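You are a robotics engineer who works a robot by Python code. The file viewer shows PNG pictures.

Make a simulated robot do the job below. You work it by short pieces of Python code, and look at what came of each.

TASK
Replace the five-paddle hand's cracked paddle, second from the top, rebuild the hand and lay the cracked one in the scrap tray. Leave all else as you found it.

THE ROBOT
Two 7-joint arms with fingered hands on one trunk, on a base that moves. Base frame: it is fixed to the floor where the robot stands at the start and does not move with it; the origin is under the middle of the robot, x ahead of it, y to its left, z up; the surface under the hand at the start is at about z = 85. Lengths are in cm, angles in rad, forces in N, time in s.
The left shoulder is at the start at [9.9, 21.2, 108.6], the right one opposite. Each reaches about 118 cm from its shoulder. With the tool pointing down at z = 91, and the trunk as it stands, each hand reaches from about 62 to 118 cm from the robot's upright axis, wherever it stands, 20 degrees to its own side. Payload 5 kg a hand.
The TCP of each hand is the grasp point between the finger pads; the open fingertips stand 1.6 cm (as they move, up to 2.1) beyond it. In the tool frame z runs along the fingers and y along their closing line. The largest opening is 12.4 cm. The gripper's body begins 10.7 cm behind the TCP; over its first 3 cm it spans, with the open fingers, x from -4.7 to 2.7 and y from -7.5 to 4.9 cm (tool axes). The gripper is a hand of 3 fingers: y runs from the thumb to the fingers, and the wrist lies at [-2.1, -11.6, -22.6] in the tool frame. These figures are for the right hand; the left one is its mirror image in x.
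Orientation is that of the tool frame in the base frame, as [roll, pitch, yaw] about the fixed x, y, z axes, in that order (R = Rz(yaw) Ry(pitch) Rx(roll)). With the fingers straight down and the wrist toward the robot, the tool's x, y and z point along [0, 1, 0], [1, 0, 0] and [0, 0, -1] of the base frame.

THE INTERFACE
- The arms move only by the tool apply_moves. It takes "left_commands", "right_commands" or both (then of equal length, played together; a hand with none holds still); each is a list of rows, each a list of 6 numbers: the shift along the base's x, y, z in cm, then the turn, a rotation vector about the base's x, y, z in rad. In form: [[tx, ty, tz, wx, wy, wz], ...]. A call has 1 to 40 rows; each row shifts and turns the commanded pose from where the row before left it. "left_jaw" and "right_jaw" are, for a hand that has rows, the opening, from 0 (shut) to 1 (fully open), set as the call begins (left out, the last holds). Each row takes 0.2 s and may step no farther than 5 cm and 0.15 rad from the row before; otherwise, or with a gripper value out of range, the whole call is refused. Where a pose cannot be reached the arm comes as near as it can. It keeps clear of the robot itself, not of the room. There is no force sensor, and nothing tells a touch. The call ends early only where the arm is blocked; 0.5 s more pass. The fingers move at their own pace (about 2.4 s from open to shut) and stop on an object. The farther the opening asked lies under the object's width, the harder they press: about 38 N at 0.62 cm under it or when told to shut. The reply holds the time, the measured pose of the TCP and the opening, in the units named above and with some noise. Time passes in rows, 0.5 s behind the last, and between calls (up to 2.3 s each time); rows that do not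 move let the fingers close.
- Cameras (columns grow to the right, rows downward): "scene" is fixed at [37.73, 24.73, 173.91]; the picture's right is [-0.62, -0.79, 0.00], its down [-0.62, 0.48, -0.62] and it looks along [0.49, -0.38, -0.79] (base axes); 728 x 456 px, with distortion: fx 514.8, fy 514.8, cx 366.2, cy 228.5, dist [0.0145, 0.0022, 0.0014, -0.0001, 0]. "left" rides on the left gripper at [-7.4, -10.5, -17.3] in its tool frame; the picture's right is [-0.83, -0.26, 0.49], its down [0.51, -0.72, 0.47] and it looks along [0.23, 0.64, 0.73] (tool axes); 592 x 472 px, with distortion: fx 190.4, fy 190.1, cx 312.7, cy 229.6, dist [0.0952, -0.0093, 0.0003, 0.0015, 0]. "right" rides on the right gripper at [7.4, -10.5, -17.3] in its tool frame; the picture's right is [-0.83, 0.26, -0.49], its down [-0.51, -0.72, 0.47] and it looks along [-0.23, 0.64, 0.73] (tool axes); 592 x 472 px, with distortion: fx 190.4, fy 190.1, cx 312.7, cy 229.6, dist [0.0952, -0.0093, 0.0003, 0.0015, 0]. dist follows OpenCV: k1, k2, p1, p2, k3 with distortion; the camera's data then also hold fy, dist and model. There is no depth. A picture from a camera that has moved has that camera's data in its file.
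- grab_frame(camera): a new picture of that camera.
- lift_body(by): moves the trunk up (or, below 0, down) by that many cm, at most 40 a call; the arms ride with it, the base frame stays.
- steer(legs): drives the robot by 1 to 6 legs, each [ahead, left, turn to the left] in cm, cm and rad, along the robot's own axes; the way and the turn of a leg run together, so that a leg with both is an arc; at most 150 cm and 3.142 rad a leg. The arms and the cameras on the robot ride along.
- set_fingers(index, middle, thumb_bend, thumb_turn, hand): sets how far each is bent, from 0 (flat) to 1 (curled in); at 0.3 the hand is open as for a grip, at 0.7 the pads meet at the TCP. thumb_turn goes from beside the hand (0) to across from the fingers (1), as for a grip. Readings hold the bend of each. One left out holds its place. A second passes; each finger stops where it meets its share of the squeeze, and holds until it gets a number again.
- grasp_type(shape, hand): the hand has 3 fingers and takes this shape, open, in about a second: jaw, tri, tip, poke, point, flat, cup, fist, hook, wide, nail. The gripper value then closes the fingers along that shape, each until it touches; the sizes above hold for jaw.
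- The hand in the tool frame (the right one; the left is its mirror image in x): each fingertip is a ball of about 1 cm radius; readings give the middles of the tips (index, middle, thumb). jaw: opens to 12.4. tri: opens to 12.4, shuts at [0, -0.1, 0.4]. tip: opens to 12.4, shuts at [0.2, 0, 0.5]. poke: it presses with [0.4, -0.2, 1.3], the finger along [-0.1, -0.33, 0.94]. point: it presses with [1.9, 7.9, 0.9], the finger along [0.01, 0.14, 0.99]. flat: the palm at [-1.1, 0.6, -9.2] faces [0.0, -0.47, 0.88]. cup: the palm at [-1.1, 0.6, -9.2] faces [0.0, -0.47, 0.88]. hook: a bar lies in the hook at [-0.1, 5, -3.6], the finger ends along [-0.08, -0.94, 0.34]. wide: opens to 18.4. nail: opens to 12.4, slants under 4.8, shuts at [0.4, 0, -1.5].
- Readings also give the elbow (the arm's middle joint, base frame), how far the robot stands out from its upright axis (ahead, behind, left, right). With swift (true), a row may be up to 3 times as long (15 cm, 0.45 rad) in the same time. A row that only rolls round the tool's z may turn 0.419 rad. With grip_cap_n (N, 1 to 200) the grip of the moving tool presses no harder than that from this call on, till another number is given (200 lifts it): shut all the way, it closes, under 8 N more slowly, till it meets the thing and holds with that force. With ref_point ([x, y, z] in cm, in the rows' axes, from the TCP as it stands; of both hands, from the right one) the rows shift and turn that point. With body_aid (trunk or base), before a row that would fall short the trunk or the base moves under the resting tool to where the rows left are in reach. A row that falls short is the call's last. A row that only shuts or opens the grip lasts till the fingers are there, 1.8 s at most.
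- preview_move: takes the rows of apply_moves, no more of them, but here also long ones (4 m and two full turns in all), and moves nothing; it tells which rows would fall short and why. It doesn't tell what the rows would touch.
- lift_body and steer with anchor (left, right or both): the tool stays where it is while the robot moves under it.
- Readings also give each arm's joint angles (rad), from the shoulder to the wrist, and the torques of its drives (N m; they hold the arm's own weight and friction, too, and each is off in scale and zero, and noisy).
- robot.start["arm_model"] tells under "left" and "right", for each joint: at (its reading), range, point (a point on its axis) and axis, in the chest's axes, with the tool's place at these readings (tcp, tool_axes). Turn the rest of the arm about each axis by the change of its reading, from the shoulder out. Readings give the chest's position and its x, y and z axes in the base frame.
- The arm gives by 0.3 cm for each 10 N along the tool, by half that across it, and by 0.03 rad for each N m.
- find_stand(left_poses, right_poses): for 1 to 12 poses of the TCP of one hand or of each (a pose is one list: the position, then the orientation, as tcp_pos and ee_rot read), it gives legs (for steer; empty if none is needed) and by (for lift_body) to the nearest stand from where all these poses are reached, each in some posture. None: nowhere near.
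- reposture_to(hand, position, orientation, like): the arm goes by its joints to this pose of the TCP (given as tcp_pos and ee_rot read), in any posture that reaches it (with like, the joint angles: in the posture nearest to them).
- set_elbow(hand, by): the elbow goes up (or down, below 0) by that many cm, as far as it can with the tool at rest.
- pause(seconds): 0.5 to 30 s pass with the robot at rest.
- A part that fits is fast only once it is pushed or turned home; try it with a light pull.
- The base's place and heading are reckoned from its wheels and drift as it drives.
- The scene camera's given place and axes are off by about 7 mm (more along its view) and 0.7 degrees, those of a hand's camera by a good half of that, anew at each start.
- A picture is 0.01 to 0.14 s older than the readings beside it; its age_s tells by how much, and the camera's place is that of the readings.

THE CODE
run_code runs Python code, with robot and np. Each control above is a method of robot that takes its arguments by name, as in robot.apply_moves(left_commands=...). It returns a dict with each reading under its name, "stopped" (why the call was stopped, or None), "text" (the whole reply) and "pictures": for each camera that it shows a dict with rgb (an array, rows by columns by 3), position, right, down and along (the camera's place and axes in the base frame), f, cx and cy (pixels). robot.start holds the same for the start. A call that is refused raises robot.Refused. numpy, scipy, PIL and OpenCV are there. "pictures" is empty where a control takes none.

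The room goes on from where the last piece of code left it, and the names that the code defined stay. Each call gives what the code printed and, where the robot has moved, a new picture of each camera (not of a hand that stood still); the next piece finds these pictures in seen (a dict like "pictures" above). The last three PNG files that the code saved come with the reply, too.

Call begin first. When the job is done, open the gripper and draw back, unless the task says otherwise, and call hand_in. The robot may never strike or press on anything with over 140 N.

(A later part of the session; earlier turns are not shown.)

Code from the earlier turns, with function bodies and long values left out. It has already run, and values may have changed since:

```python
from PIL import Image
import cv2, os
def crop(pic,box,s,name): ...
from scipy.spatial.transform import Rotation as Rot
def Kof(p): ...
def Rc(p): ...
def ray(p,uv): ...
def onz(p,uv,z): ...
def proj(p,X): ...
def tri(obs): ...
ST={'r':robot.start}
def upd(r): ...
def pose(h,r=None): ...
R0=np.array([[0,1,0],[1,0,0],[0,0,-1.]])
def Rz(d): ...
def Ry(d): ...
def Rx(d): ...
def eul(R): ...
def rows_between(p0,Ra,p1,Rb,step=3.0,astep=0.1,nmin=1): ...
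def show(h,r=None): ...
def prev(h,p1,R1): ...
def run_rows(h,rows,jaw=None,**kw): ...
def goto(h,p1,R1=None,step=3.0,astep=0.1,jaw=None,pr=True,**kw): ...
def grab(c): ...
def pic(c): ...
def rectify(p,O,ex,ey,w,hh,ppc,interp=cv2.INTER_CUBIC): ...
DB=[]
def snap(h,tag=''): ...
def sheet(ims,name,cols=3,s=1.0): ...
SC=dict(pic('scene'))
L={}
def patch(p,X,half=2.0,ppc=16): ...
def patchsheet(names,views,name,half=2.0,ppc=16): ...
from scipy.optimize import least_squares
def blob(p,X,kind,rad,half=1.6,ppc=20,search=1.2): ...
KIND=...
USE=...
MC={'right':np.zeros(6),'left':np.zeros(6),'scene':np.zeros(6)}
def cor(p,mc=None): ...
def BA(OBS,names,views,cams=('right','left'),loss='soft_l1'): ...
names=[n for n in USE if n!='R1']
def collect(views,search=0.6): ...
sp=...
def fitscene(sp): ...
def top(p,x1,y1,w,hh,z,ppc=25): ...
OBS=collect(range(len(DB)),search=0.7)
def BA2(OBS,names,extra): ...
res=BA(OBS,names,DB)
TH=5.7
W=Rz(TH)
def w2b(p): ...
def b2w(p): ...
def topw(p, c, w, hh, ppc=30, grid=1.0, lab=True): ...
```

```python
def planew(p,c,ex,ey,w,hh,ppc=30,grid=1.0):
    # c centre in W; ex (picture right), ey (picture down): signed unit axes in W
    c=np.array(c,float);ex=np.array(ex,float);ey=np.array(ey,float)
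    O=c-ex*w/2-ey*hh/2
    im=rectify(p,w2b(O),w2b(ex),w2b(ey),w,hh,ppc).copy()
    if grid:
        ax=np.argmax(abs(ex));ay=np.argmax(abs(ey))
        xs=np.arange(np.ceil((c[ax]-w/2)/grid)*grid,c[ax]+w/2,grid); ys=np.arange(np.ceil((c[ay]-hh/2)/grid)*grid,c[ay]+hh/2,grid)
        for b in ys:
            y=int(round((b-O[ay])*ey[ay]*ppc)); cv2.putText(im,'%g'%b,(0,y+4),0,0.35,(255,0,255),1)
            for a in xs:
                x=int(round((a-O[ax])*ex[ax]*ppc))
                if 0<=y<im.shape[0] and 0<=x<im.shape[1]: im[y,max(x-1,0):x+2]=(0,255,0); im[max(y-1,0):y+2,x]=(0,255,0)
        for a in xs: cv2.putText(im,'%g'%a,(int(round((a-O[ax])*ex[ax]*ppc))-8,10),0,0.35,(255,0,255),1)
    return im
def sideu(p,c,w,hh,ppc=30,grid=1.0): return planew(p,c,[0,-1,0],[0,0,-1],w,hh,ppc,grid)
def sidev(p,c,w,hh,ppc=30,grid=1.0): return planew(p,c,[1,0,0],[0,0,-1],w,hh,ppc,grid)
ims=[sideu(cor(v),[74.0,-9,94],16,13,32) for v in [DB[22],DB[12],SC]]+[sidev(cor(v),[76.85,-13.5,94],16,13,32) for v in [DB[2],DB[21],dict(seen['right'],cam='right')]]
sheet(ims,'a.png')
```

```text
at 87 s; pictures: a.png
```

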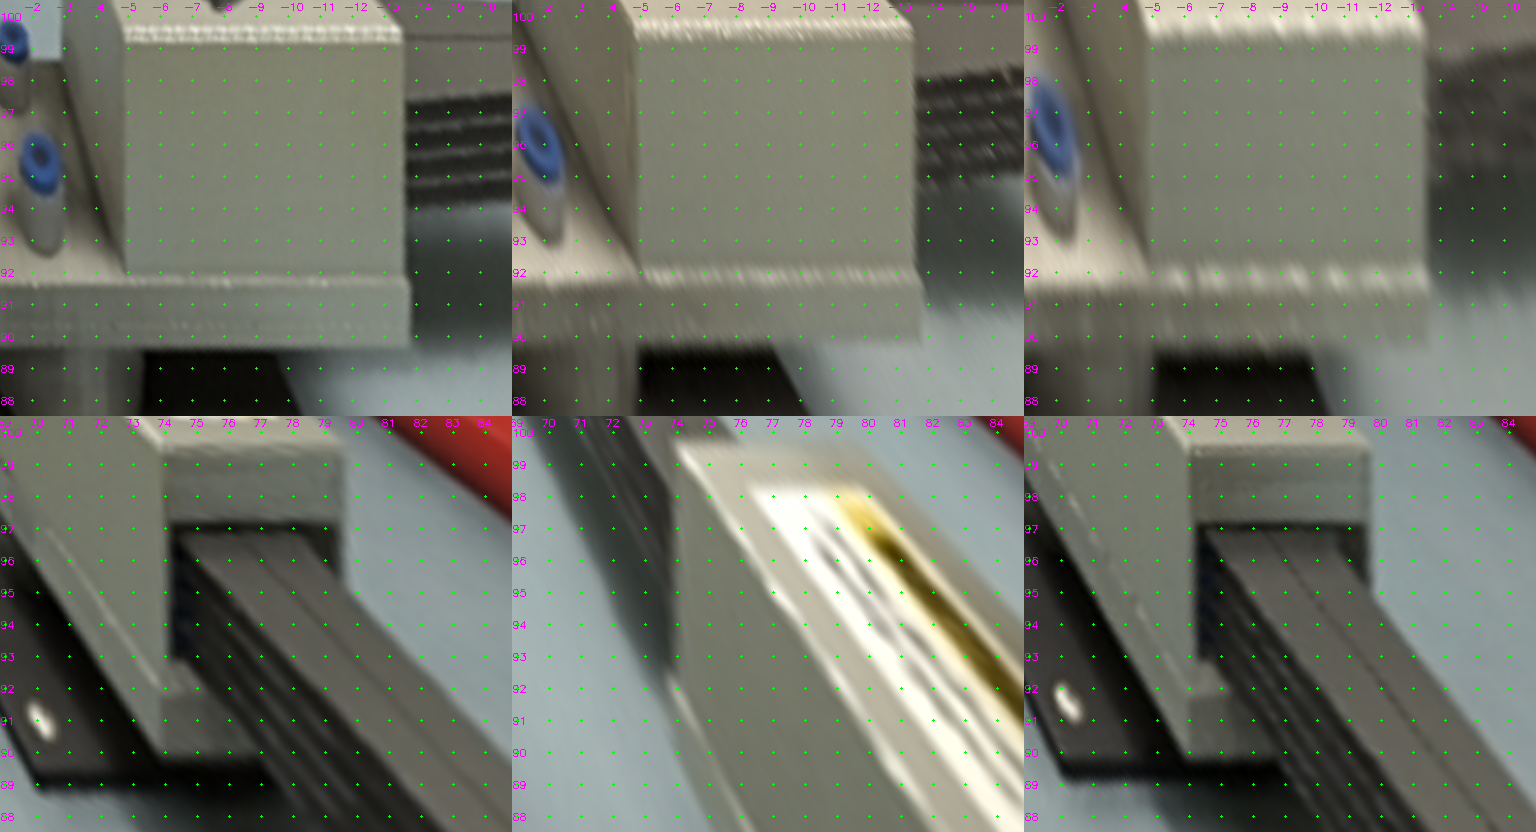

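```python
def err(h,p1,R1):
    p,R=pose(h); return np.array(p1)-p, Rot.from_matrix(R1@R.T).as_rotvec()
def fine(h,p1,R1,n=5,tol=0.04,atol=0.15,gain=0.8,pr=True):
    for i in range(n):
        d,w=err(h,p1,R1)
        if np.linalg.norm(d)<tol and np.degrees(np.linalg.norm(w))<atol: break
        r=run_rows(h,[list(map(float,np.r_[d,w]*gain))])
        if pr>1: print('  ',d,np.degrees(w))
        if r['stopped']: break
    if pr: sw(h)
def RW(yaw=0): return Rz(TH+yaw)@R0
def sw(h):
    r=ST['r'];p,R=pose(h)
    print(h,'t',r['time'],'W',b2w(p).round(2),'rv',np.degrees(Rot.from_matrix(W.T@R@R0.T).as_rotvec()).round(2),'open',r[h+'_opening'],'stop',r['stopped'])
def gw(h,pw,R=None,step=3.0,astep=0.1,jaw=None,f=0,pr=True,**kw):
    if R is None: R=RW()
    r=goto(h,w2b(pw),R,step,astep,jaw,pr=False,**kw)
    if f and not r['stopped']: fine(h,w2b(pw),R,n=f,pr=False)
    if pr: sw(h)
    return ST['r']
gw('left',[76.85,-9.2,108])
fine('left',w2b([76.85,-9.2,108]),RW(),n=8,pr=2)
```

```text
left t 91.8 W [ 77.04  -9.54 108.17] rv [-0.29  0.21  0.27] open 12.37 stop None
   [-0.226  0.318 -0.17 ] [ 0.306 -0.176 -0.27 ]
   [ 0.104 -0.042  0.26 ] [-0.254  0.24   0.246]
   [ 0.194 -0.082 -0.09 ] [ 0.174 -0.016 -0.213]
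   [-0.106  0.118  0.11 ] [-0.134  0.194  0.303]
   [-0.056 -0.052 -0.15 ] [-0.02   0.205  0.073]
   [ 0.114 -0.022  0.07 ] [-0.02   0.205  0.073]
   [-0.126 -0.002  0.04 ] [-0.    -0.553 -0.5  ]
   [ 0.204 -0.022  0.18 ] [-0.003  0.034  0.131]
left t 96.7 W [ 76.96  -9.14 108.14] rv [ 0.    0.03 -0.13] open 12.37 stop None
at 97 s; pictures: scene, left
```

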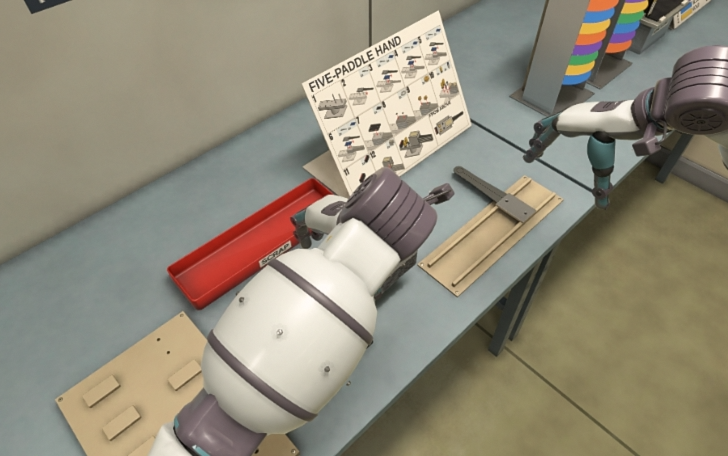

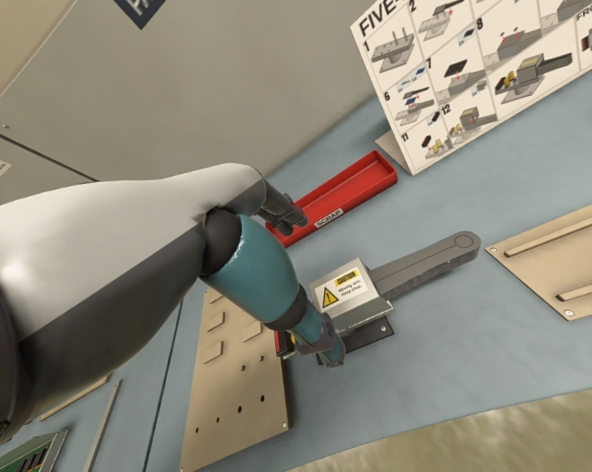

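```python
def q7(h): return np.array(ST['r'][h+'_joint angles'])
for i in range(4):
    run_rows('left',[[0,0,0,0,0,0]]); sw('left'); print('    ',q7('left'),ST['r']['chest position'])
for i in range(2):
    upd(robot.pause(seconds=1)); sw('left'); print('    ',q7('left'))
for i in range(8):
    run_rows('left',[[0,0,-0.05,0,0,0]]); sw('left'); print('    ',q7('left'))
```

```text
left t 97.1 W [ 76.99  -9.24 108.19] rv [-0.   -0.03 -0.13] open 12.37 stop None
     [ 2.344  0.464 -1.271  1.773  1.121 -1.766  1.286] [8.31, 0.0, 109.66]
left t 97.4 W [ 76.99  -9.25 108.19] rv [-0.   -0.03 -0.13] open 12.37 stop None
     [ 2.344  0.464 -1.271  1.773  1.121 -1.766  1.286] [8.31, 0.0, 109.66]
left t 97.7 W [ 76.99  -9.24 108.19] rv [-0.   -0.03 -0.13] open 12.37 stop None
     [ 2.344  0.464 -1.271  1.773  1.121 -1.766  1.286] [8.31, 0.0, 109.66]
left t 98.0 W [ 76.99  -9.24 108.19] rv [-0.   -0.03 -0.13] open 12.37 stop None
     [ 2.344  0.464 -1.271  1.773  1.121 -1.766  1.286] [8.31, 0.0, 109.66]
left t 99.0 W [ 76.99  -9.24 108.19] rv [-0.   -0.03 -0.13] open 12.37 stop None
     [ 2.344  0.464 -1.271  1.773  1.121 -1.766  1.286]
left t 100.0 W [ 76.99  -9.25 108.19] rv [-0.   -0.03 -0.13] open 12.37 stop None
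     [ 2.344  0.464 -1.271  1.773  1.121 -1.766  1.286]
left t 100.6 W [ 76.94  -9.27 107.96] rv [-0.   -0.03 -0.13] open 12.37 stop None
     [ 2.342  0.464 -1.271  1.775  1.119 -1.765  1.286]
left t 100.8 W [ 76.94  -9.27 107.97] rv [-0.   -0.03 -0.13] open 12.37 stop None
     [ 2.342  0.464 -1.271  1.775  1.119 -1.765  1.286]
left t 101.1 W [ 76.94  -9.26 107.97] rv [-0.   -0.03 -0.13] open 12.37 stop None
     [ 2.342  0.464 -1.271  1.773  1.119 -1.765  1.286]
left t 101.5 W [ 76.97  -9.16 107.83] rv [-0.   -0.03 -0.13] open 12.37 stop None
     [ 2.34   0.464 -1.272  1.775  1.117 -1.765  1.286]
left t 102.1 W [ 76.87  -9.14 107.76] rv [-0.   -0.03 -0.13] open 12.37 stop None
     [ 2.339  0.464 -1.272  1.777  1.117 -1.765  1.288]
left t 102.3 W [ 76.87  -9.14 107.77] rv [-0.   -0.03 -0.13] open 12.37 stop None
     [ 2.339  0.464 -1.272  1.777  1.117 -1.765  1.288]
left t 102.6 W [ 76.87  -9.14 107.77] rv [-0.   -0.03 -0.13] open 12.37 stop None
     [ 2.339  0.464 -1.272  1.777  1.117 -1.765  1.288]
left t 103.0 W [ 77.01  -9.17 107.64] rv [-0.   -0.03 -0.13] open 12.37 stop None
     [ 2.339  0.466 -1.272  1.777  1.115 -1.763  1.288]
at 103 s; pictures: scene, left
```

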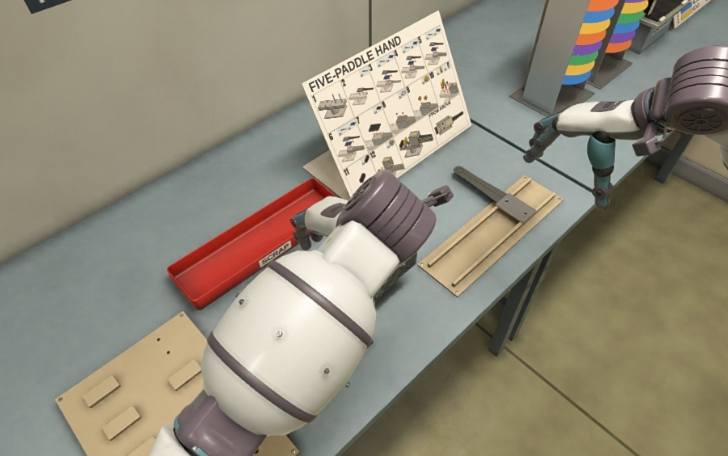

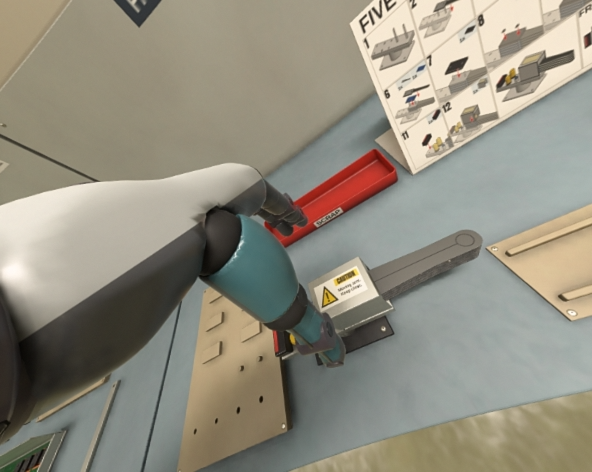

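```python
def gray(im): return cv2.cvtColor(im,cv2.COLOR_RGB2GRAY).astype(np.float32)
def shift_of(a,b):
    M=np.eye(2,3,dtype=np.float32)
    cc,M=cv2.findTransformECC(gray(a),gray(b),M,cv2.MOTION_TRANSLATION,(cv2.TERM_CRITERIA_COUNT|cv2.TERM_CRITERIA_EPS,60,1e-6),None,3)
    return M[:,2]
def look(h,wait=0.5):
    if wait: upd(robot.pause(seconds=wait))
    q=dict(pic(h)); q['cam']=h
    if h!='scene': q['tp'],q['tR']=pose(h)
    return cor(q)
v0=look('left')
def lab(v):
    vv=dict(v0); vv['rgb']=v['rgb']; return topw(vv,[77.5,-10.5,99.45],5,4,20,grid=0)
ref=lab(v0); cmd=np.zeros(3); p00=b2w(pose('left')[0])
for d in [[0.04,0,0]]*6+[[-0.04,0,0]]*6+[[0,0.04,0]]*6+[[0,-0.04,0]]*6:
    run_rows('left',[list(w2b(d))+[0,0,0]]); cmd+=d
    v=look('left'); s=shift_of(ref,lab(v))/20
    print(cmd.round(2),'read',(b2w(pose('left')[0])-p00).round(2),'seen u,v',np.array([s[1],s[0]]).round(3))
```

```text
[0.04 0.   0.  ] read [-0.01 -0.01  0.11] seen u,v [ 0.072 -0.076]
[0.08 0.   0.  ] read [-0.01 -0.01  0.11] seen u,v [ 0.075 -0.07 ]
[0.12 0.   0.  ] read [-0.01 -0.01  0.11] seen u,v [ 0.076 -0.07 ]
[0.16 0.   0.  ] read [-0.03 -0.16  0.17] seen u,v [ 0.145 -0.142]
[0.2 0.  0. ] read [0.24 0.07 0.14] seen u,v [ 0.22  -0.068]
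[0.24 0.   0.  ] read [ 0.17 -0.09  0.08] seen u,v [ 0.293 -0.134]
[0.2 0.  0. ] read [ 0.17 -0.09  0.07] seen u,v [ 0.293 -0.13 ]
[0.16 0.   0.  ] read [0.12 0.02 0.04] seen u,v [ 0.221 -0.061]
[0.12 0.   0.  ] read [-0.08  0.03  0.1 ] seen u,v [ 0.077 -0.059]
[0.08 0.   0.  ] read [-0.09  0.02  0.11] seen u,v [ 0.079 -0.057]
[0.04 0.   0.  ] read [-0.09  0.02  0.1 ] seen u,v [ 0.077 -0.059]
[-0.  0.  0.] read [-0.2  -0.05  0.08] seen u,v [ 0.003 -0.138]
[-0.    0.04  0.  ] read [-0.07  0.03  0.14] seen u,v [ 0.072 -0.061]
[-0.    0.08  0.  ] read [-0.07  0.04  0.14] seen u,v [ 0.075 -0.056]
[-0.    0.12  0.  ] read [-0.08 -0.01  0.14] seen u,v [0.041 0.045]
[-0.    0.16  0.  ] read [-0.08 -0.01  0.14] seen u,v [0.042 0.042]
[-0.   0.2  0. ] read [-0.12  0.1   0.14] seen u,v [0.07  0.093]
[-0.    0.24  0.  ] read [-0.12  0.1   0.14] seen u,v [0.072 0.092]
[-0.   0.2  0. ] read [-0.12  0.09  0.14] seen u,v [0.071 0.09 ]
[-0.    0.16  0.  ] read [-0.12  0.09  0.14] seen u,v [0.07  0.088]
[-0.    0.12  0.  ] read [-0.12  0.09  0.14] seen u,v [0.071 0.091]
[-0.    0.08  0.  ] read [ 0.    0.05 -0.04] seen u,v [-0.047 -0.024]
[-0.    0.04  0.  ] read [ 0.01  0.06 -0.03] seen u,v [-0.042 -0.012]
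[-0. -0.  0.] read [0.03 0.03 0.09] seen u,v [ 0.074 -0.056]
at 125 s; pictures: scene
```

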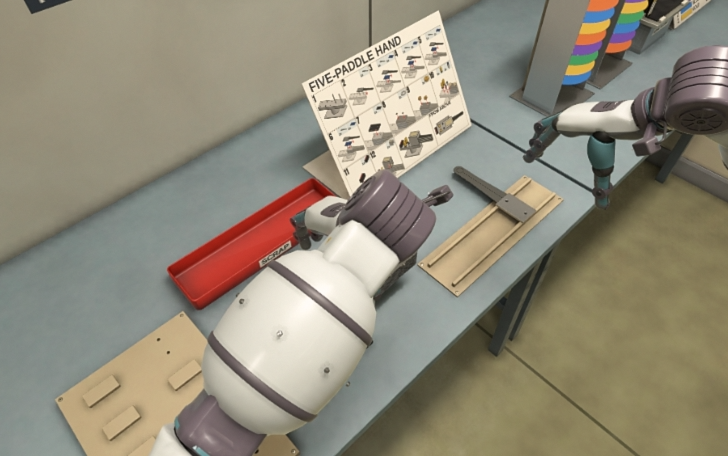

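```python
CMD={h:list(pose(h)) for h in ('left','right')}
def blend(h,g):
    p,R=pose(h); c=CMD[h]
    c[0]=c[0]+g*(p-c[0]); c[1]=Rot.from_rotvec(g*Rot.from_matrix(R@c[1].T).as_rotvec()).as_matrix()@c[1]
def send(h,rows,jaw=None,**kw):
    r=run_rows(h,rows,jaw,**kw)
    if r['stopped']:
        print(r['text'][:400]); CMD[h]=list(pose(h))
    else:
        c=CMD[h]
        for w in rows:
            c[0]=c[0]+np.array(w[:3]); c[1]=Rot.from_rotvec(w[3:]).as_matrix()@c[1]
    return r
def mv(h,pw,R=None,step=3.0,astep=0.1,jaw=None,g=0.0,pr=True,**kw):
    if R is None: R=CMD[h][1]
    r=send(h,rows_between(CMD[h][0],CMD[h][1],w2b(pw),R,step,astep),jaw,**kw)
    if g and not r['stopped']:
        upd(robot.pause(seconds=0.5)); blend(h,g)
    if pr: sw(h)
    return r
def cw(h): return b2w(CMD[h][0])
def rel(h,d,step=1.0,**kw): return mv(h,cw(h)+np.array(d,float),None,step,**kw)
def grip(h,cm,cap=None,n=1,pr=True):
    kw={} if cap is None else {'grip_cap_n':cap}
    r=send(h,[[0,0,0,0,0,0]]*n,jaw=min(1,cm/12.4),**kw)
    if pr: sw(h); print('   tips',r[h+'_fingertips'],'bend',r[h+'_bend'])
    return r
def tq(h): return np.array(ST['r'][h+'_joint torques'])
grip('left',9.0)
mv('left',[76.85,-9.2,105],RW(),g=0.5)
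mv('left',[76.85,-9.2,102],RW(),g=0.4)
mv('left',[76.85,-9.2,99],RW(),g=0.3)
mv('left',[76.85,-9.2,97.0],RW(),step=1,g=0.3)
mv('right',[66,-36,100],RW(10),g=0.5)
```

```text
left t 126.5 W [ 77.04  -9.14 107.73] rv [-0.   -0.21 -0.02] open 9.1 stop None
   tips [[-0.84, 5.46, 0.53], [1.54, 5.5, 0.53], [0.04, -5.49, 0.41]] bend [0.41, 0.41, 0.41, 0.99]
left t 127.7 W [ 76.79  -9.25 105.02] rv [-0.   -0.21 -0.02] open 9.1 stop None
left t 128.9 W [ 76.73  -9.12 101.86] rv [-0.   -0.21 -0.02] open 9.1 stop None
left t 130.1 W [76.86 -9.26 98.9 ] rv [ 0.    0.61 -0.02] open 9.1 stop None
left t 131.4 W [76.84 -9.15 97.13] rv [-0.06  0.32 -0.07] open 9.1 stop None
right t 133.6 W [ 66.01 -35.89 100.01] rv [ 0.08 -0.2  10.01] open 12.38 stop None
at 134 s; pictures: scene, right, left
```

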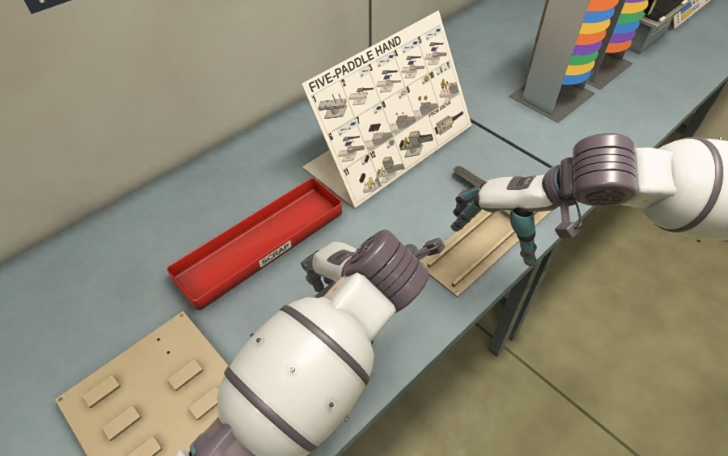

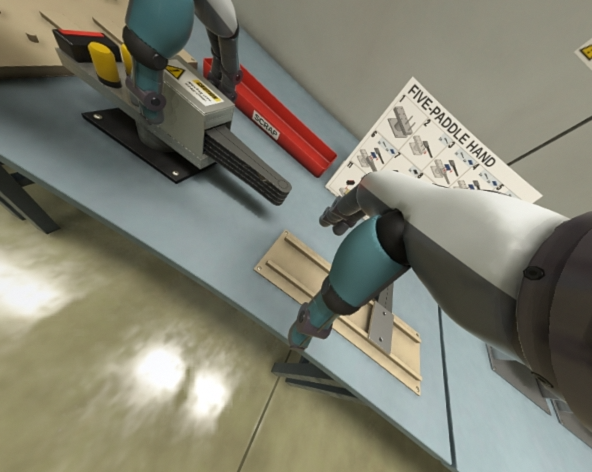

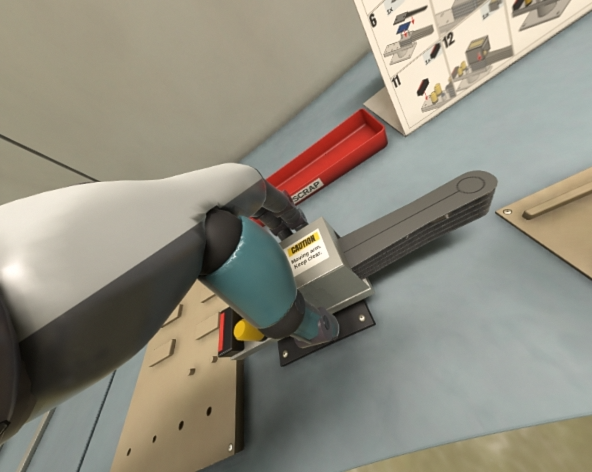

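```python
AM=robot.start['arm_model']
def fk(h,q,r=None):
    r=r or ST['r']; m=AM[h]; Rr=np.eye(3); t=np.zeros(3); pts=[];axs=[]
    for j in range(7):
        a=Rr@np.array(m['axis'][j]); a/=np.linalg.norm(a); p=Rr@np.array(m['point'][j])+t
        pts.append(p);axs.append(a)
        Q=Rot.from_rotvec(a*(q[j]-m['at'][j])).as_matrix(); Rr=Q@Rr; t=Q@(t-p)+p
    C=np.array(r['chest axes']).T; c0=np.array(r['chest position'])
    tcp=c0+C@(Rr@np.array(m['tcp'])+t); Rt=C@Rr@np.array(m['tool_axes']).T
    return tcp,Rt,[c0+C@p for p in pts],[C@a for a in axs]
def jac(h):
    tcp,Rt,pts,axs=fk(h,q7(h)); return np.array([np.r_[np.cross(a,(tcp-p)/100),a] for p,a in zip(pts,axs)]).T
def force(h,t0):
    J=jac(h)[:3]; return b2w(np.linalg.lstsq(J.T,-(tq(h)-t0),rcond=None)[0]).round(1)  # force on the hand
print(fk('left',q7('left'))[0],pose('left')[0])
t0=tq('left'); print(t0)
grip('left',0,cap=25); upd(robot.pause(seconds=1)); sw('left'); print(ST['r']['left_fingertips'],force('left',t0))
COVER_GRASP=(cw('left').copy(),pose('left'),ST['r']['left_fingertips'])
vc0=look('left'); vr0=look('right')
for i in range(5):
    rel('left',[0,0,0.2]); print('   F',force('left',t0),tq('left')-t0)
```

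```text
[77.277 -1.627 96.775] [77.34 -1.54 96.96]
[42.91 -3.21 18.33  2.05 -1.06  0.36  0.21]
left t 135.7 W [76.74 -9.3  96.92] rv [-0.06  0.32 -0.07] open 5.32 stop None
   tips [[-0.77, 3.6, 0.57], [1.51, 3.73, 0.46], [-0.05, -3.63, 0.39]] bend [0.53, 0.53, 0.53, 1.0]
left t 136.7 W [76.72 -9.29 96.89] rv [-0.06  0.32 -0.07] open 5.1 stop None
[[-0.92, 3.61, 0.54], [1.5, 3.56, 0.42], [-0.13, -3.6, 0.29]] [-0.6  1.4 -1.6]
left t 138.1 W [76.73 -9.29 96.91] rv [ 0.    0.38 -0.07] open 5.11 stop None
   F [-1.6  1.6 -6.3] [ 4.73 -0.78  3.28 -0.72 -0.7   0.3   0.14]
left t 138.8 W [76.78 -9.45 97.68] rv [-0.    0.09  0.04] open 4.73 stop None
   F [-0.   0.8  5.2] [-3.81 -0.5  -2.2  -0.11  0.99 -0.13 -0.01]
left t 139.8 W [76.73 -9.24 98.15] rv [-0.17 -0.26  0.04] open 4.43 stop None
   F [0.5 1.7 8.4] [-5.29 -1.58 -4.71  0.23  1.28 -0.48  0.05]
left t 140.4 W [76.76 -9.29 98.17] rv [-0.06  0.03 -0.02] open 4.37 stop None
   F [-0.3  1.2  6.1] [-3.6  -1.03 -3.56 -0.11  0.72 -0.37 -0.01]
left t 141.4 W [76.87 -9.35 98.19] rv [-0.06  0.21 -0.02] open 4.31 stop None
   F [-1.2 -0.3  3.5] [-2.47  0.55 -1.51 -0.59  0.23 -0.21  0.02]
at 141 s; pictures: scene, left
```

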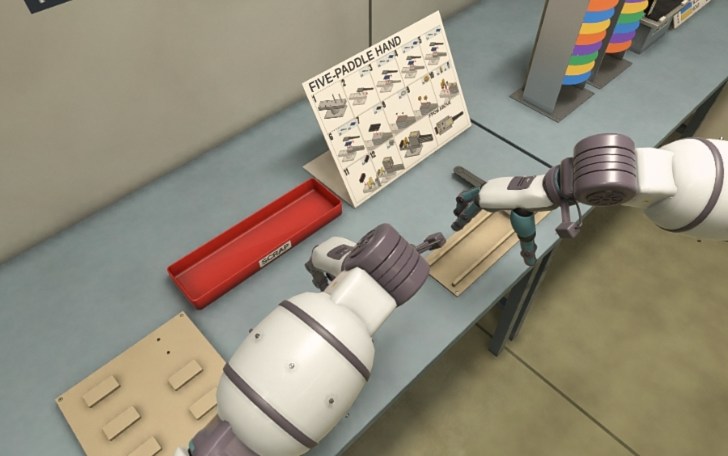

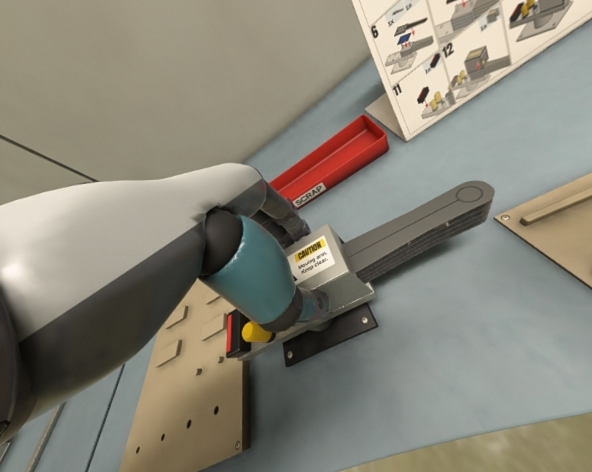

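```python
def zoom(p,Xw,half=50,s=5):
    uv=proj(p,w2b(Xw))[0]; x,y=int(uv[0]),int(uv[1])
    im=np.pad(p['rgb'],((200,200),(200,200),(0,0)))[y-half+200:y+half+200,x-half+200:x+half+200]
    return cv2.resize(im,None,fx=s,fy=s,interpolation=cv2.INTER_CUBIC)
def view(p,Xw,size=12.0,px=500,up=(0,0,1)):
    # virtual upright camera aimed at Xw, 'size' cm across at that distance
    X=w2b(Xw); d=X-p['position']; d/=np.linalg.norm(d); ex=np.cross(d,w2b(up)); ex/=np.linalg.norm(ex); ey=np.cross(d,ex)
    return rectify(p,X-ex*size/2-ey*size/2,ex,ey,size,size,px/size)
vr=look('right'); vl=look('left'); r=ST['r']; print(r['left_fingertips'],r['left_bend'],r['left_opening'])
sheet([view(v,[76.85,-9.2,97],16,600) for v in (vr0,vr,vc0,vl)],'a.png',cols=2)
```

```text
[[-0.79, 3.04, 0.46], [1.48, 3.28, 0.52], [0.02, -3.48, 0.28]] [0.56, 0.56, 0.57, 1.0] 4.31
at 143 s; pictures: scene, a.png
```

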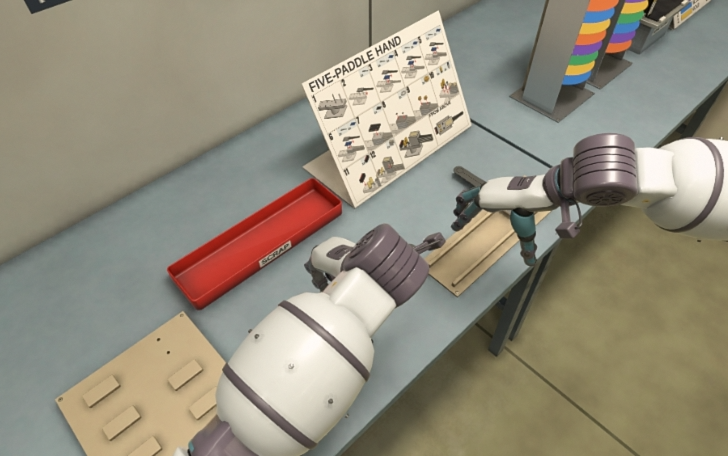

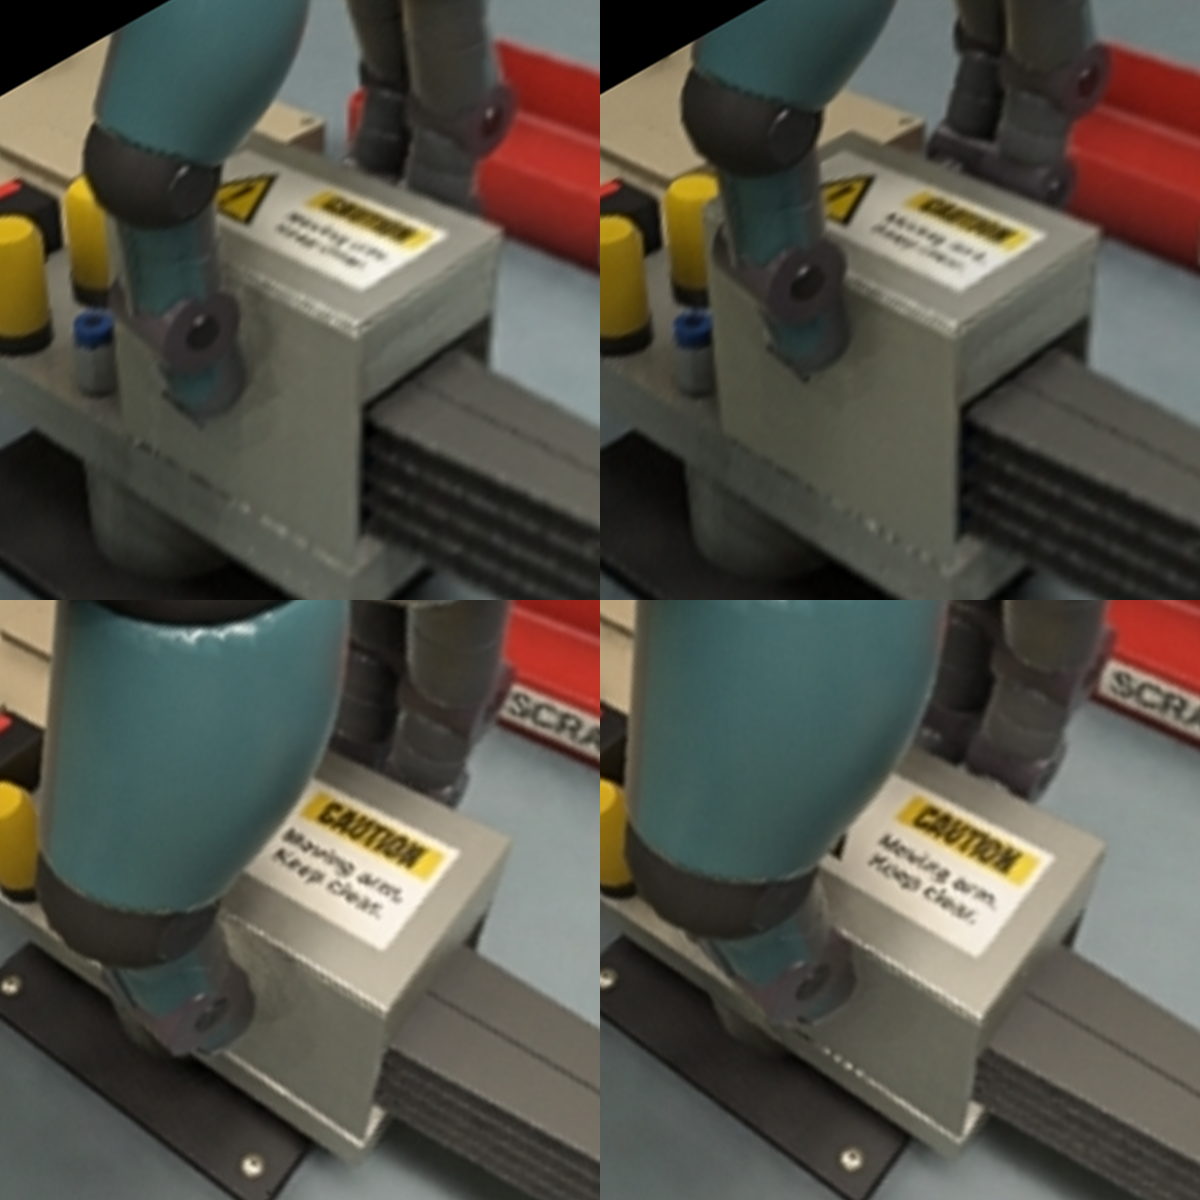

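```python
grip('left',9.0)
mv('left',[76.85,-9.2,106],RW(),step=2,g=0.3)
mv('left',[76,-4,112],RW(),g=0.3)
mv('right',[80,-33,106],RW(10),g=0.5)
mv('right',[82,-30,104],Rz(TH+35)@R0,g=0.5)
vr=look('right')
sheet([view(vr,[76,-4,114],22,600)],'a.png',cols=1)
```

```text
left t 144.3 W [76.85 -9.28 98.1 ] rv [-0.06  0.32 -0.02] open 8.92 stop None
   tips [[-0.8, 5.53, 0.51], [1.58, 5.46, 0.41], [0.04, -5.47, 0.38]] bend [0.41, 0.41, 0.42, 0.99]
left t 146.1 W [ 76.66  -9.3  105.9 ] rv [-0.06  0.32 -0.02] open 8.92 stop None
left t 147.7 W [ 75.76  -4.09 111.89] rv [-0.06  0.32 -0.02] open 8.92 stop None
right t 150.0 W [ 79.9  -33.04 106.13] rv [ 0.08 -0.2  10.01] open 12.38 stop None
right t 152.1 W [ 81.44 -30.89 104.43] rv [-0.09  0.13 28.52] open 12.38 stop None
at 153 s; pictures: scene, right, left, a.png
```

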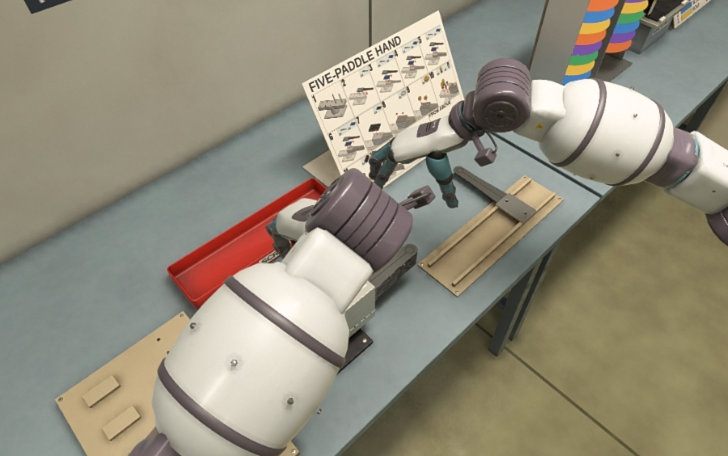

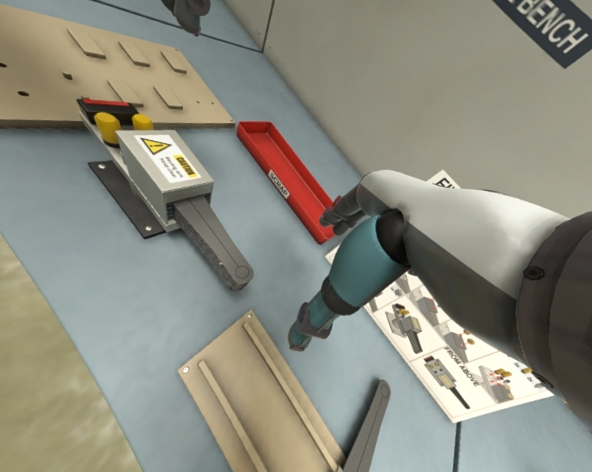

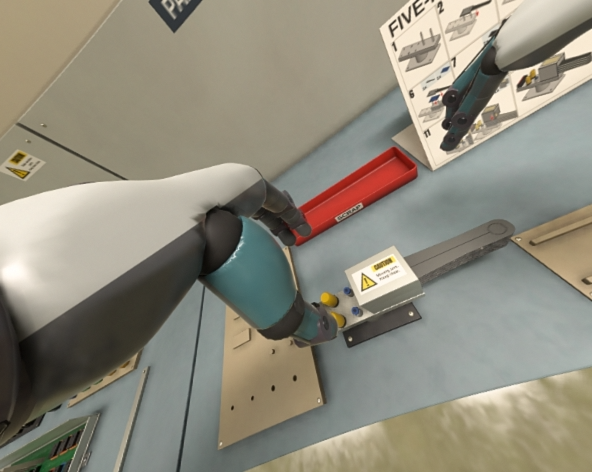

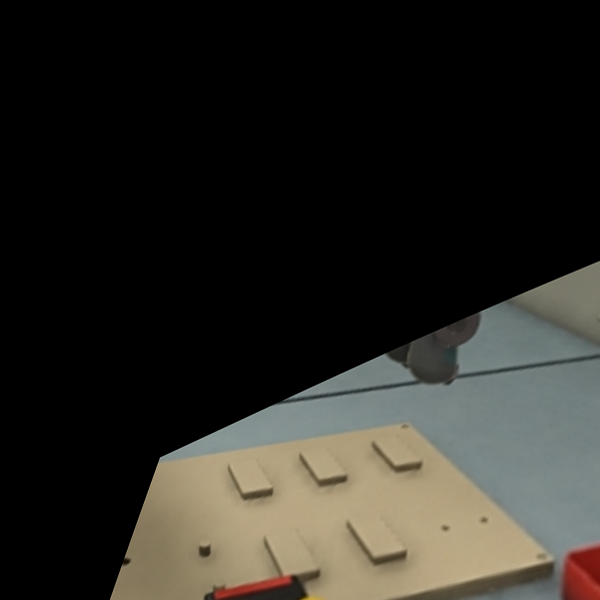

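```python
print(q7('right'),q7('left'))
print(robot.preview_move(right_commands=[[0,0,0,0,0,0.1]]*3)['text'])
print(AM['right']['range'])
for h in ('left','right'):
    print(robot.preview_move(**{h+'_commands':[[0,0,0,0,0,-0.1]]*30})['text'])
print(robot.preview_move(left_commands=[[0,0,0,0,0,0.1]]*30)['text'])
```

```text
[ 2.292  0.895 -1.342  1.609 -1.58   1.236 -3.004] [ 2.374  0.557 -1.251  1.817  1.185 -1.775  1.246]
right hand would fall short: row 1, 2, 3 (row 1: joint 7 at its end (1 is at the shoulder); short by 0.0 cm and 0.105 rad; another posture of the arm reaches the last pose; with body_aid the robot looks for a place from which the rows are in reach)
right fingertips at the last pose, as now bent (base frame): [[87.8, -16.4, 104.0], [89.8, -17.8, 103.9], [79.7, -28.2, 104.2]]
[[-1.15192, 2.96706], [-0.40143, 2.56563], [-2.56563, 2.56563], [0.03491, 2.51327], [-2.86234, 2.86234], [-2.00713, 2.00713], [-3.00197, 3.00197]]
every row is in reach
left fingertips at the last pose, as now bent (base frame): [[70.5, 3.0, 111.5], [71.1, 0.8, 111.5], [81.4, 4.9, 111.6]]
every row is in reach
right fingertips at the last pose, as now bent (base frame): [[79.5, -28.0, 104.0], [77.7, -26.2, 103.9], [89.4, -17.6, 104.2]]
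left hand would fall short: row 24, 25, 26, 27, 28, 29, 30 (row 24: joint 1, 3, 6, 7 at its end (1 is at the shoulder); short by 0.2 cm and 0.052 rad; another posture of the arm reaches the last pose; with body_aid the robot looks for a place from which the rows are in reach)
left fingertips at the last pose, as now bent (base frame): [[70.6, 4.6, 111.5], [70.5, 2.3, 111.5], [81.6, 3.3, 111.6]]
at 153 s; pictures: scene
```

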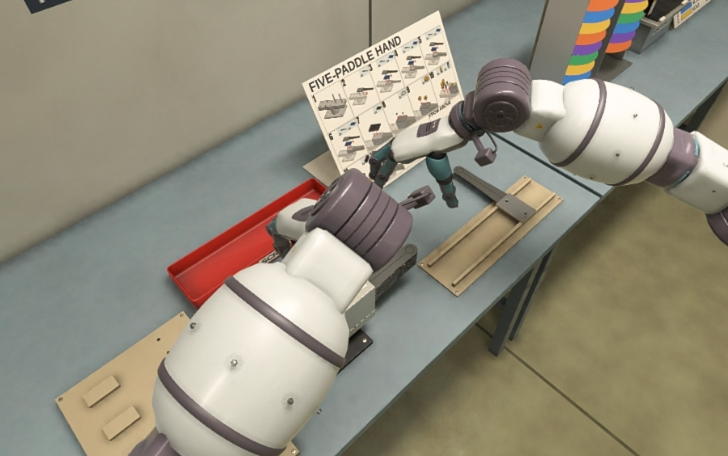

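```python
CMD['right']=list(pose('right'))
mv('right',[70,-45,116],RW(0))
mv('right',[56,-62,120],RW(0))
q=q7('right'); like=[q[0],q[1],q[2],q[3],q[4]+np.pi,-q[5],q[6]+np.pi]
p,R=pose('right')
r=upd(robot.reposture_to(hand='right',position=list(map(float,p)),orientation=eul(R),like=list(map(float,like))))
print(r['text']); CMD['right']=list(pose('right'))
```

```text
right t 154.8 W [ 69.99 -44.96 115.9 ] rv [-0.06 -0.44  0.27] open 12.38 stop None
right t 157.0 W [ 56.06 -62.   120.08] rv [-0.06 -0.44  0.27] open 12.38 stop None
time: 164.3
left_tcp_pos: [75.87, 3.41, 111.89]
left_ee_rot: [-3.136, 0.001, 1.67]
left_opening: 8.92
left_shape: jaw
left_bend: [0.41, 0.41, 0.42, 0.99]
left_fingertips: [[-0.8, 5.53, 0.51], [1.44, 5.5, 0.52], [0.04, -5.47, 0.38]]
left_joint angles: [2.321, 0.555, -1.234, 1.827, 1.154, -1.78, 1.244]
left_joint torques: [41.49, -3.71, 17.65, 0.07, -0.97, 0.5, 0.3]
left_elbow: [51.25, 43.51, 118.12]
right_tcp_pos: [61.89, -56.1, 120.17]
right_ee_rot: [3.138, 0.0, 1.677]
right_opening: 12.38
right_shape: jaw
right_bend: [0.3, 0.3, 0.3, 0.97]
right_fingertips: [[0.85, 7.07, 0.39], [-1.59, 7.24, 0.51], [-0.02, -7.19, 0.1]]
right_joint angles: [2.105, 1.429, -0.757, 1.752, 1.557, -1.662, 0.201]
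right_joint torques: [20.36, 3.05, 14.6, 0.54, -0.56, 1.21, -0.28]
right_elbow: [18.49, -68.01, 112.87]
trunk travel left (down, up): [-28.1, 28.3]
robot x, y, heading: [-0.02, 0.13, 0.002]
stands out: [84.9, 29.4, 52.0, 75.8]
chest position: [7.79, -0.05, 112.15]
chest axes: [[0.8191, 0.0, -0.5736], [0.0, 1.0, 0.0], [0.5736, 0.0, 0.8191]]
at 164 s; pictures: scene, right
```

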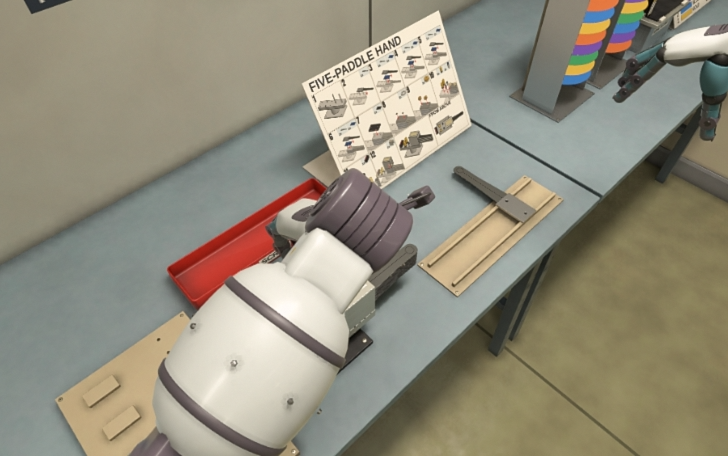

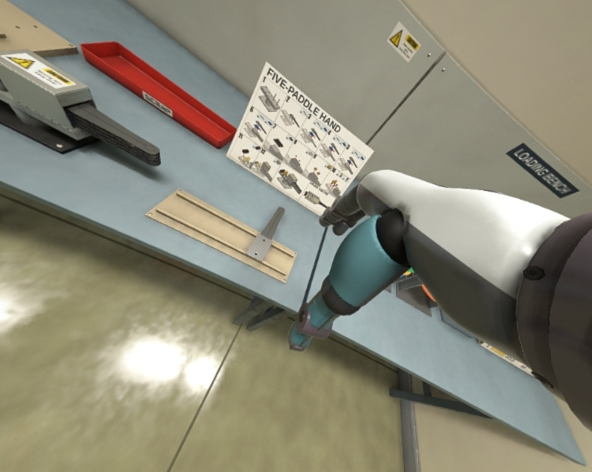

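```python
CAMT={}
for h in ('left','right'):
    vs=[cor(v) for v in DB if v['cam']==h]
    CAMT[h]=(np.mean([v['tR'].T@(v['position']-v['tp']) for v in vs],0),Rot.from_matrix([v['tR'].T@Rc(v) for v in vs]).mean().as_matrix())
    print(h,CAMT[h][0])
LIM=np.array(AM['left']['range'])
def ik(h,p,R,q0=None,it=60):
    q=np.array(q7(h) if q0 is None else q0,float)
    for i in range(it):
        t,Rt,pts,axs=fk(h,q); e_=np.r_[(p-t)/50,Rot.from_matrix(R@Rt.T).as_rotvec()]
        if np.linalg.norm(e_)<1e-3: return q,pts
        J=np.array([np.r_[np.cross(a,(t-pp)/50),a] for pp,a in zip(pts,axs)]).T
        dq=J.T@np.linalg.solve(J@J.T+1e-3*np.eye(6),e_); dq*=min(1,0.3/np.abs(dq).max())
        q=np.clip(q+dq,LIM[:,0]+0.08,LIM[:,1]-0.08)
    return None,None
def hand_spheres(h,p,R,closed=True):
    s=1 if h=='right' else -1
    y=1.5 if closed else 7.2
    S_=[([0,y,0],2.2),([0,-y,0],2),([0,y/2+2,-4],2.8),([0,-y/2-2,-4],2.5),([0,3,-8],3.2),([0,-4,-8],3.2),([-1*s,-2,-12],5),([-1.5*s,-6,-16],5),([-2.1*s,-11.6,-22.6],7.5),([7.4*s,-10.5,-17.3],2.6),([4*s,-11,-20],2)]
    return [(p+R@np.array(c,float),r) for c,r in S_]
def arm_spheres(pts):
    el,wr=pts[3],pts[5]; sh=pts[1]
    return [(el+(wr-el)*t,r) for t,r in [(0,8),(.25,7),(.5,9),(.7,9)]]+[(sh+(el-sh)*t,8) for t in (.5,.75)]
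BOXES=[([59,-200,0],[130,200,85.2]),([73.8,-13.7,85],[80,8,99.5]),([74.5,-28,91],[79.3,-13,96.7]),([97,-29,85],[107,11,88.5]),([65,10,85],[101,37,87.3]),([65,-67,85],[92,-28,87.5]),([121,-200,0],[140,200,200])]
def clear(S_):
    m=1e9
    for c,r in S_:
        w=b2w(c)
        for lo,hi in BOXES: m=min(m,np.linalg.norm(w-np.clip(w,lo,hi))-r)
        # card
        zc=np.clip(w[2],85,111); m=min(m,np.linalg.norm([max(0,(96.5+(zc-85)*0.577)-w[0])*0.866,w[1]-np.clip(w[1],-72,-29),w[2]-zc])-r)
    return m
def sep(A_,B_): return min(np.linalg.norm(a-b)-r-s for a,r in A_ for b,s in B_)
def viewpose(h,C,T,px,roll):
    C=w2b(C);T=w2b(T);d=(T-C)/np.linalg.norm(T-C)
    n=np.array([(px[0]-312.7)/190.4,(px[1]-229.6)/190.4,1]); n/=np.linalg.norm(n)
    def fr(d,up):
        x=np.cross(d,up);x/=np.linalg.norm(x);return np.array([x,np.cross(d,x),d]).T
    Rcam=fr(d,[0,0,1.])@Rz(roll)@fr(n,[0,-1.,0]).T
    R=Rcam@CAMT[h][1].T; return C-R@CAMT[h][0],R
def planview(h,C,T,other,n=5):
    out=[]
    pxs=[(110,120),(110,230),(130,340),(200,90),(200,230),(310,70),(420,70),(220,380)]
    for px in pxs:
        if h=='left': px=(625-px[0],px[1]) if px[0]>120 else (490,px[1])
        for roll in range(-180,180,20):
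            p,R=viewpose(h,C,T,px,roll); H_=hand_spheres(h,p,R)
            c=min(clear(H_),sep(H_,other)-1)
            if c<2: continue
            q,pts=ik(h,p,R)
            if q is None: continue
            A_=arm_spheres(pts); c=min(c,clear(A_),sep(A_,other)-1)
            if c<2: continue
            ang=np.degrees(np.linalg.norm(Rot.from_matrix(R@RW().T).as_rotvec()))
            out.append((min(c,6)-ang/30,c,ang,px,roll,p,R,q))
    out.sort(key=lambda o:-o[0])
    for o in out[:n]: print(round(o[1],1),round(o[2]),o[3],o[4],b2w(o[5]).round(1),o[7].round(2))
    return out
def allsph(h,closed=False):
    p,R=pose(h); return hand_spheres(h,p,R,closed)+arm_spheres(fk(h,q7(h))[2])
out=planview('right',[76,-26,114],[76,-4,113],allsph('left'))
```

```text
left [ -7.062 -10.    -16.397]
right [  7.887 -11.419 -17.648]
9.1 59 (110, 120) 0 [ 92.7 -14.4 104.4] [ 1.82  0.59 -0.84  1.35  1.79 -0.87 -0.33]
6.1 64 (110, 230) 20 [ 90.3 -11.9 103.8] [ 1.72  0.6  -0.81  1.41  1.91 -0.76  0.03]
5.5 52 (110, 120) 20 [ 88.5 -14.7  99.2] [ 1.82  0.62 -0.9   1.36  1.8  -1.02 -0.06]
6.4 70 (200, 90) -20 [ 91.8 -12.9 104.9] [ 1.88  0.54 -0.85  1.31  1.82 -1.02 -0.68]
9.9 70 (110, 120) -20 [ 94.8 -14.2 110.6] [ 1.81  0.57 -0.77  1.37  1.84 -0.73 -0.65]
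at 164 s; pictures: none, as the robot has not moved
```

```python
def checkpath(h,wps,closed=True,n=8):
    oth=allsph('left' if h=='right' else 'right'); p0,Ra=CMD[h]; q=q7(h); m=[1e9,1e9]
    for p1,Rb in wps:
        w=Rot.from_matrix(Rb@Ra.T).as_rotvec()
        for t in np.linspace(0,1,n+1)[1:]:
            p=p0+(p1-p0)*t; R=Rot.from_rotvec(w*t).as_matrix()@Ra
            q2,pts=ik(h,p,R,q); S_=hand_spheres(h,p,R,closed)
            if q2 is not None: q=q2; S_=S_+arm_spheres(pts)
            else: print('no ik',b2w(p))
            m=[min(m[0],clear(S_)),min(m[1],sep(S_,oth))]
        p0,Ra=p1,Rb
    print('clear room %.1f other arm %.1f'%tuple(m)); return min(m)
def path(h,wps,need=1.5,closed=True,g=0.4,step=3.5):
    if checkpath(h,wps,closed)<need: print('NOT MOVED'); return False
    for p,R in wps:
        r=mv(h,b2w(p),R,step=step,astep=0.12,pr=False)
        if r['stopped']: return False
    upd(robot.pause(seconds=0.5)); blend(h,g); sw(h); return True
grip('right',0.5,cap=10,pr=False)
o=out[0]; VP1=(o[5],o[6])
path('right',[(w2b([84,-38,114]),o[6]),VP1])
vr=look('right')
def fingerpic(vr,h='left',size=14,ppc=36):
    p,R=pose(h); c=p+R@np.array([0,0,-2.5])
    im=rectify(vr,c-R[:,1]*size/2-R[:,2]*size/2,R[:,1],R[:,2],size,size,ppc).copy()
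    for y in range(-6,7):
        for z in range(-9,5):
            X=int(round((y+size/2)*ppc));Y=int(round((z+2.5+size/2)*ppc))
            if 0<=Y<im.shape[0]: im[Y,X-1:X+2]=(0,255,0) if y and z else (255,0,0); im[Y-1:Y+2,X]=(0,255,0) if y and z else (255,0,0)
    for t in ST['r'][h+'_fingertips']:
        X=p+R@np.array(t); d=X-vr['position']; k=((c-vr['position'])@R[:,0])/(d@R[:,0]); Y=R.T@(vr['position']+k*d-c)
        cv2.circle(im,(int((Y[1]+size/2)*ppc),int((Y[2]+size/2)*ppc)),int(ppc*k),(255,255,0),1)
    return im
ims=[fingerpic(vr)]
for w_ in (5.5,0):
    grip('left',w_,cap=25); ims.append(fingerpic(look('right')))
sheet(ims,'a.png')
```

```text
clear room 9.3 other arm 10.7
right t 173.0 W [ 92.79 -14.5  104.21] rv [ 30.03 -25.96  43.14] open 0.52 stop None
left t 175.2 W [ 75.81  -4.09 111.94] rv [-0.06  0.32 -0.02] open 5.44 stop None
   tips [[-0.85, 3.71, 0.5], [1.55, 3.7, 0.46], [-0.02, -3.8, 0.31]] bend [0.53, 0.52, 0.52, 1.0]
left t 178.2 W [ 75.81  -4.09 111.94] rv [-0.06  0.32 -0.02] open 0.01 stop None
   tips [[-0.83, 0.6, 0.45], [1.48, 0.56, 0.47], [-0.07, -0.95, 0.41]] bend [0.7, 0.71, 0.7, 1.0]
at 179 s; pictures: scene, right, left, a.png
```

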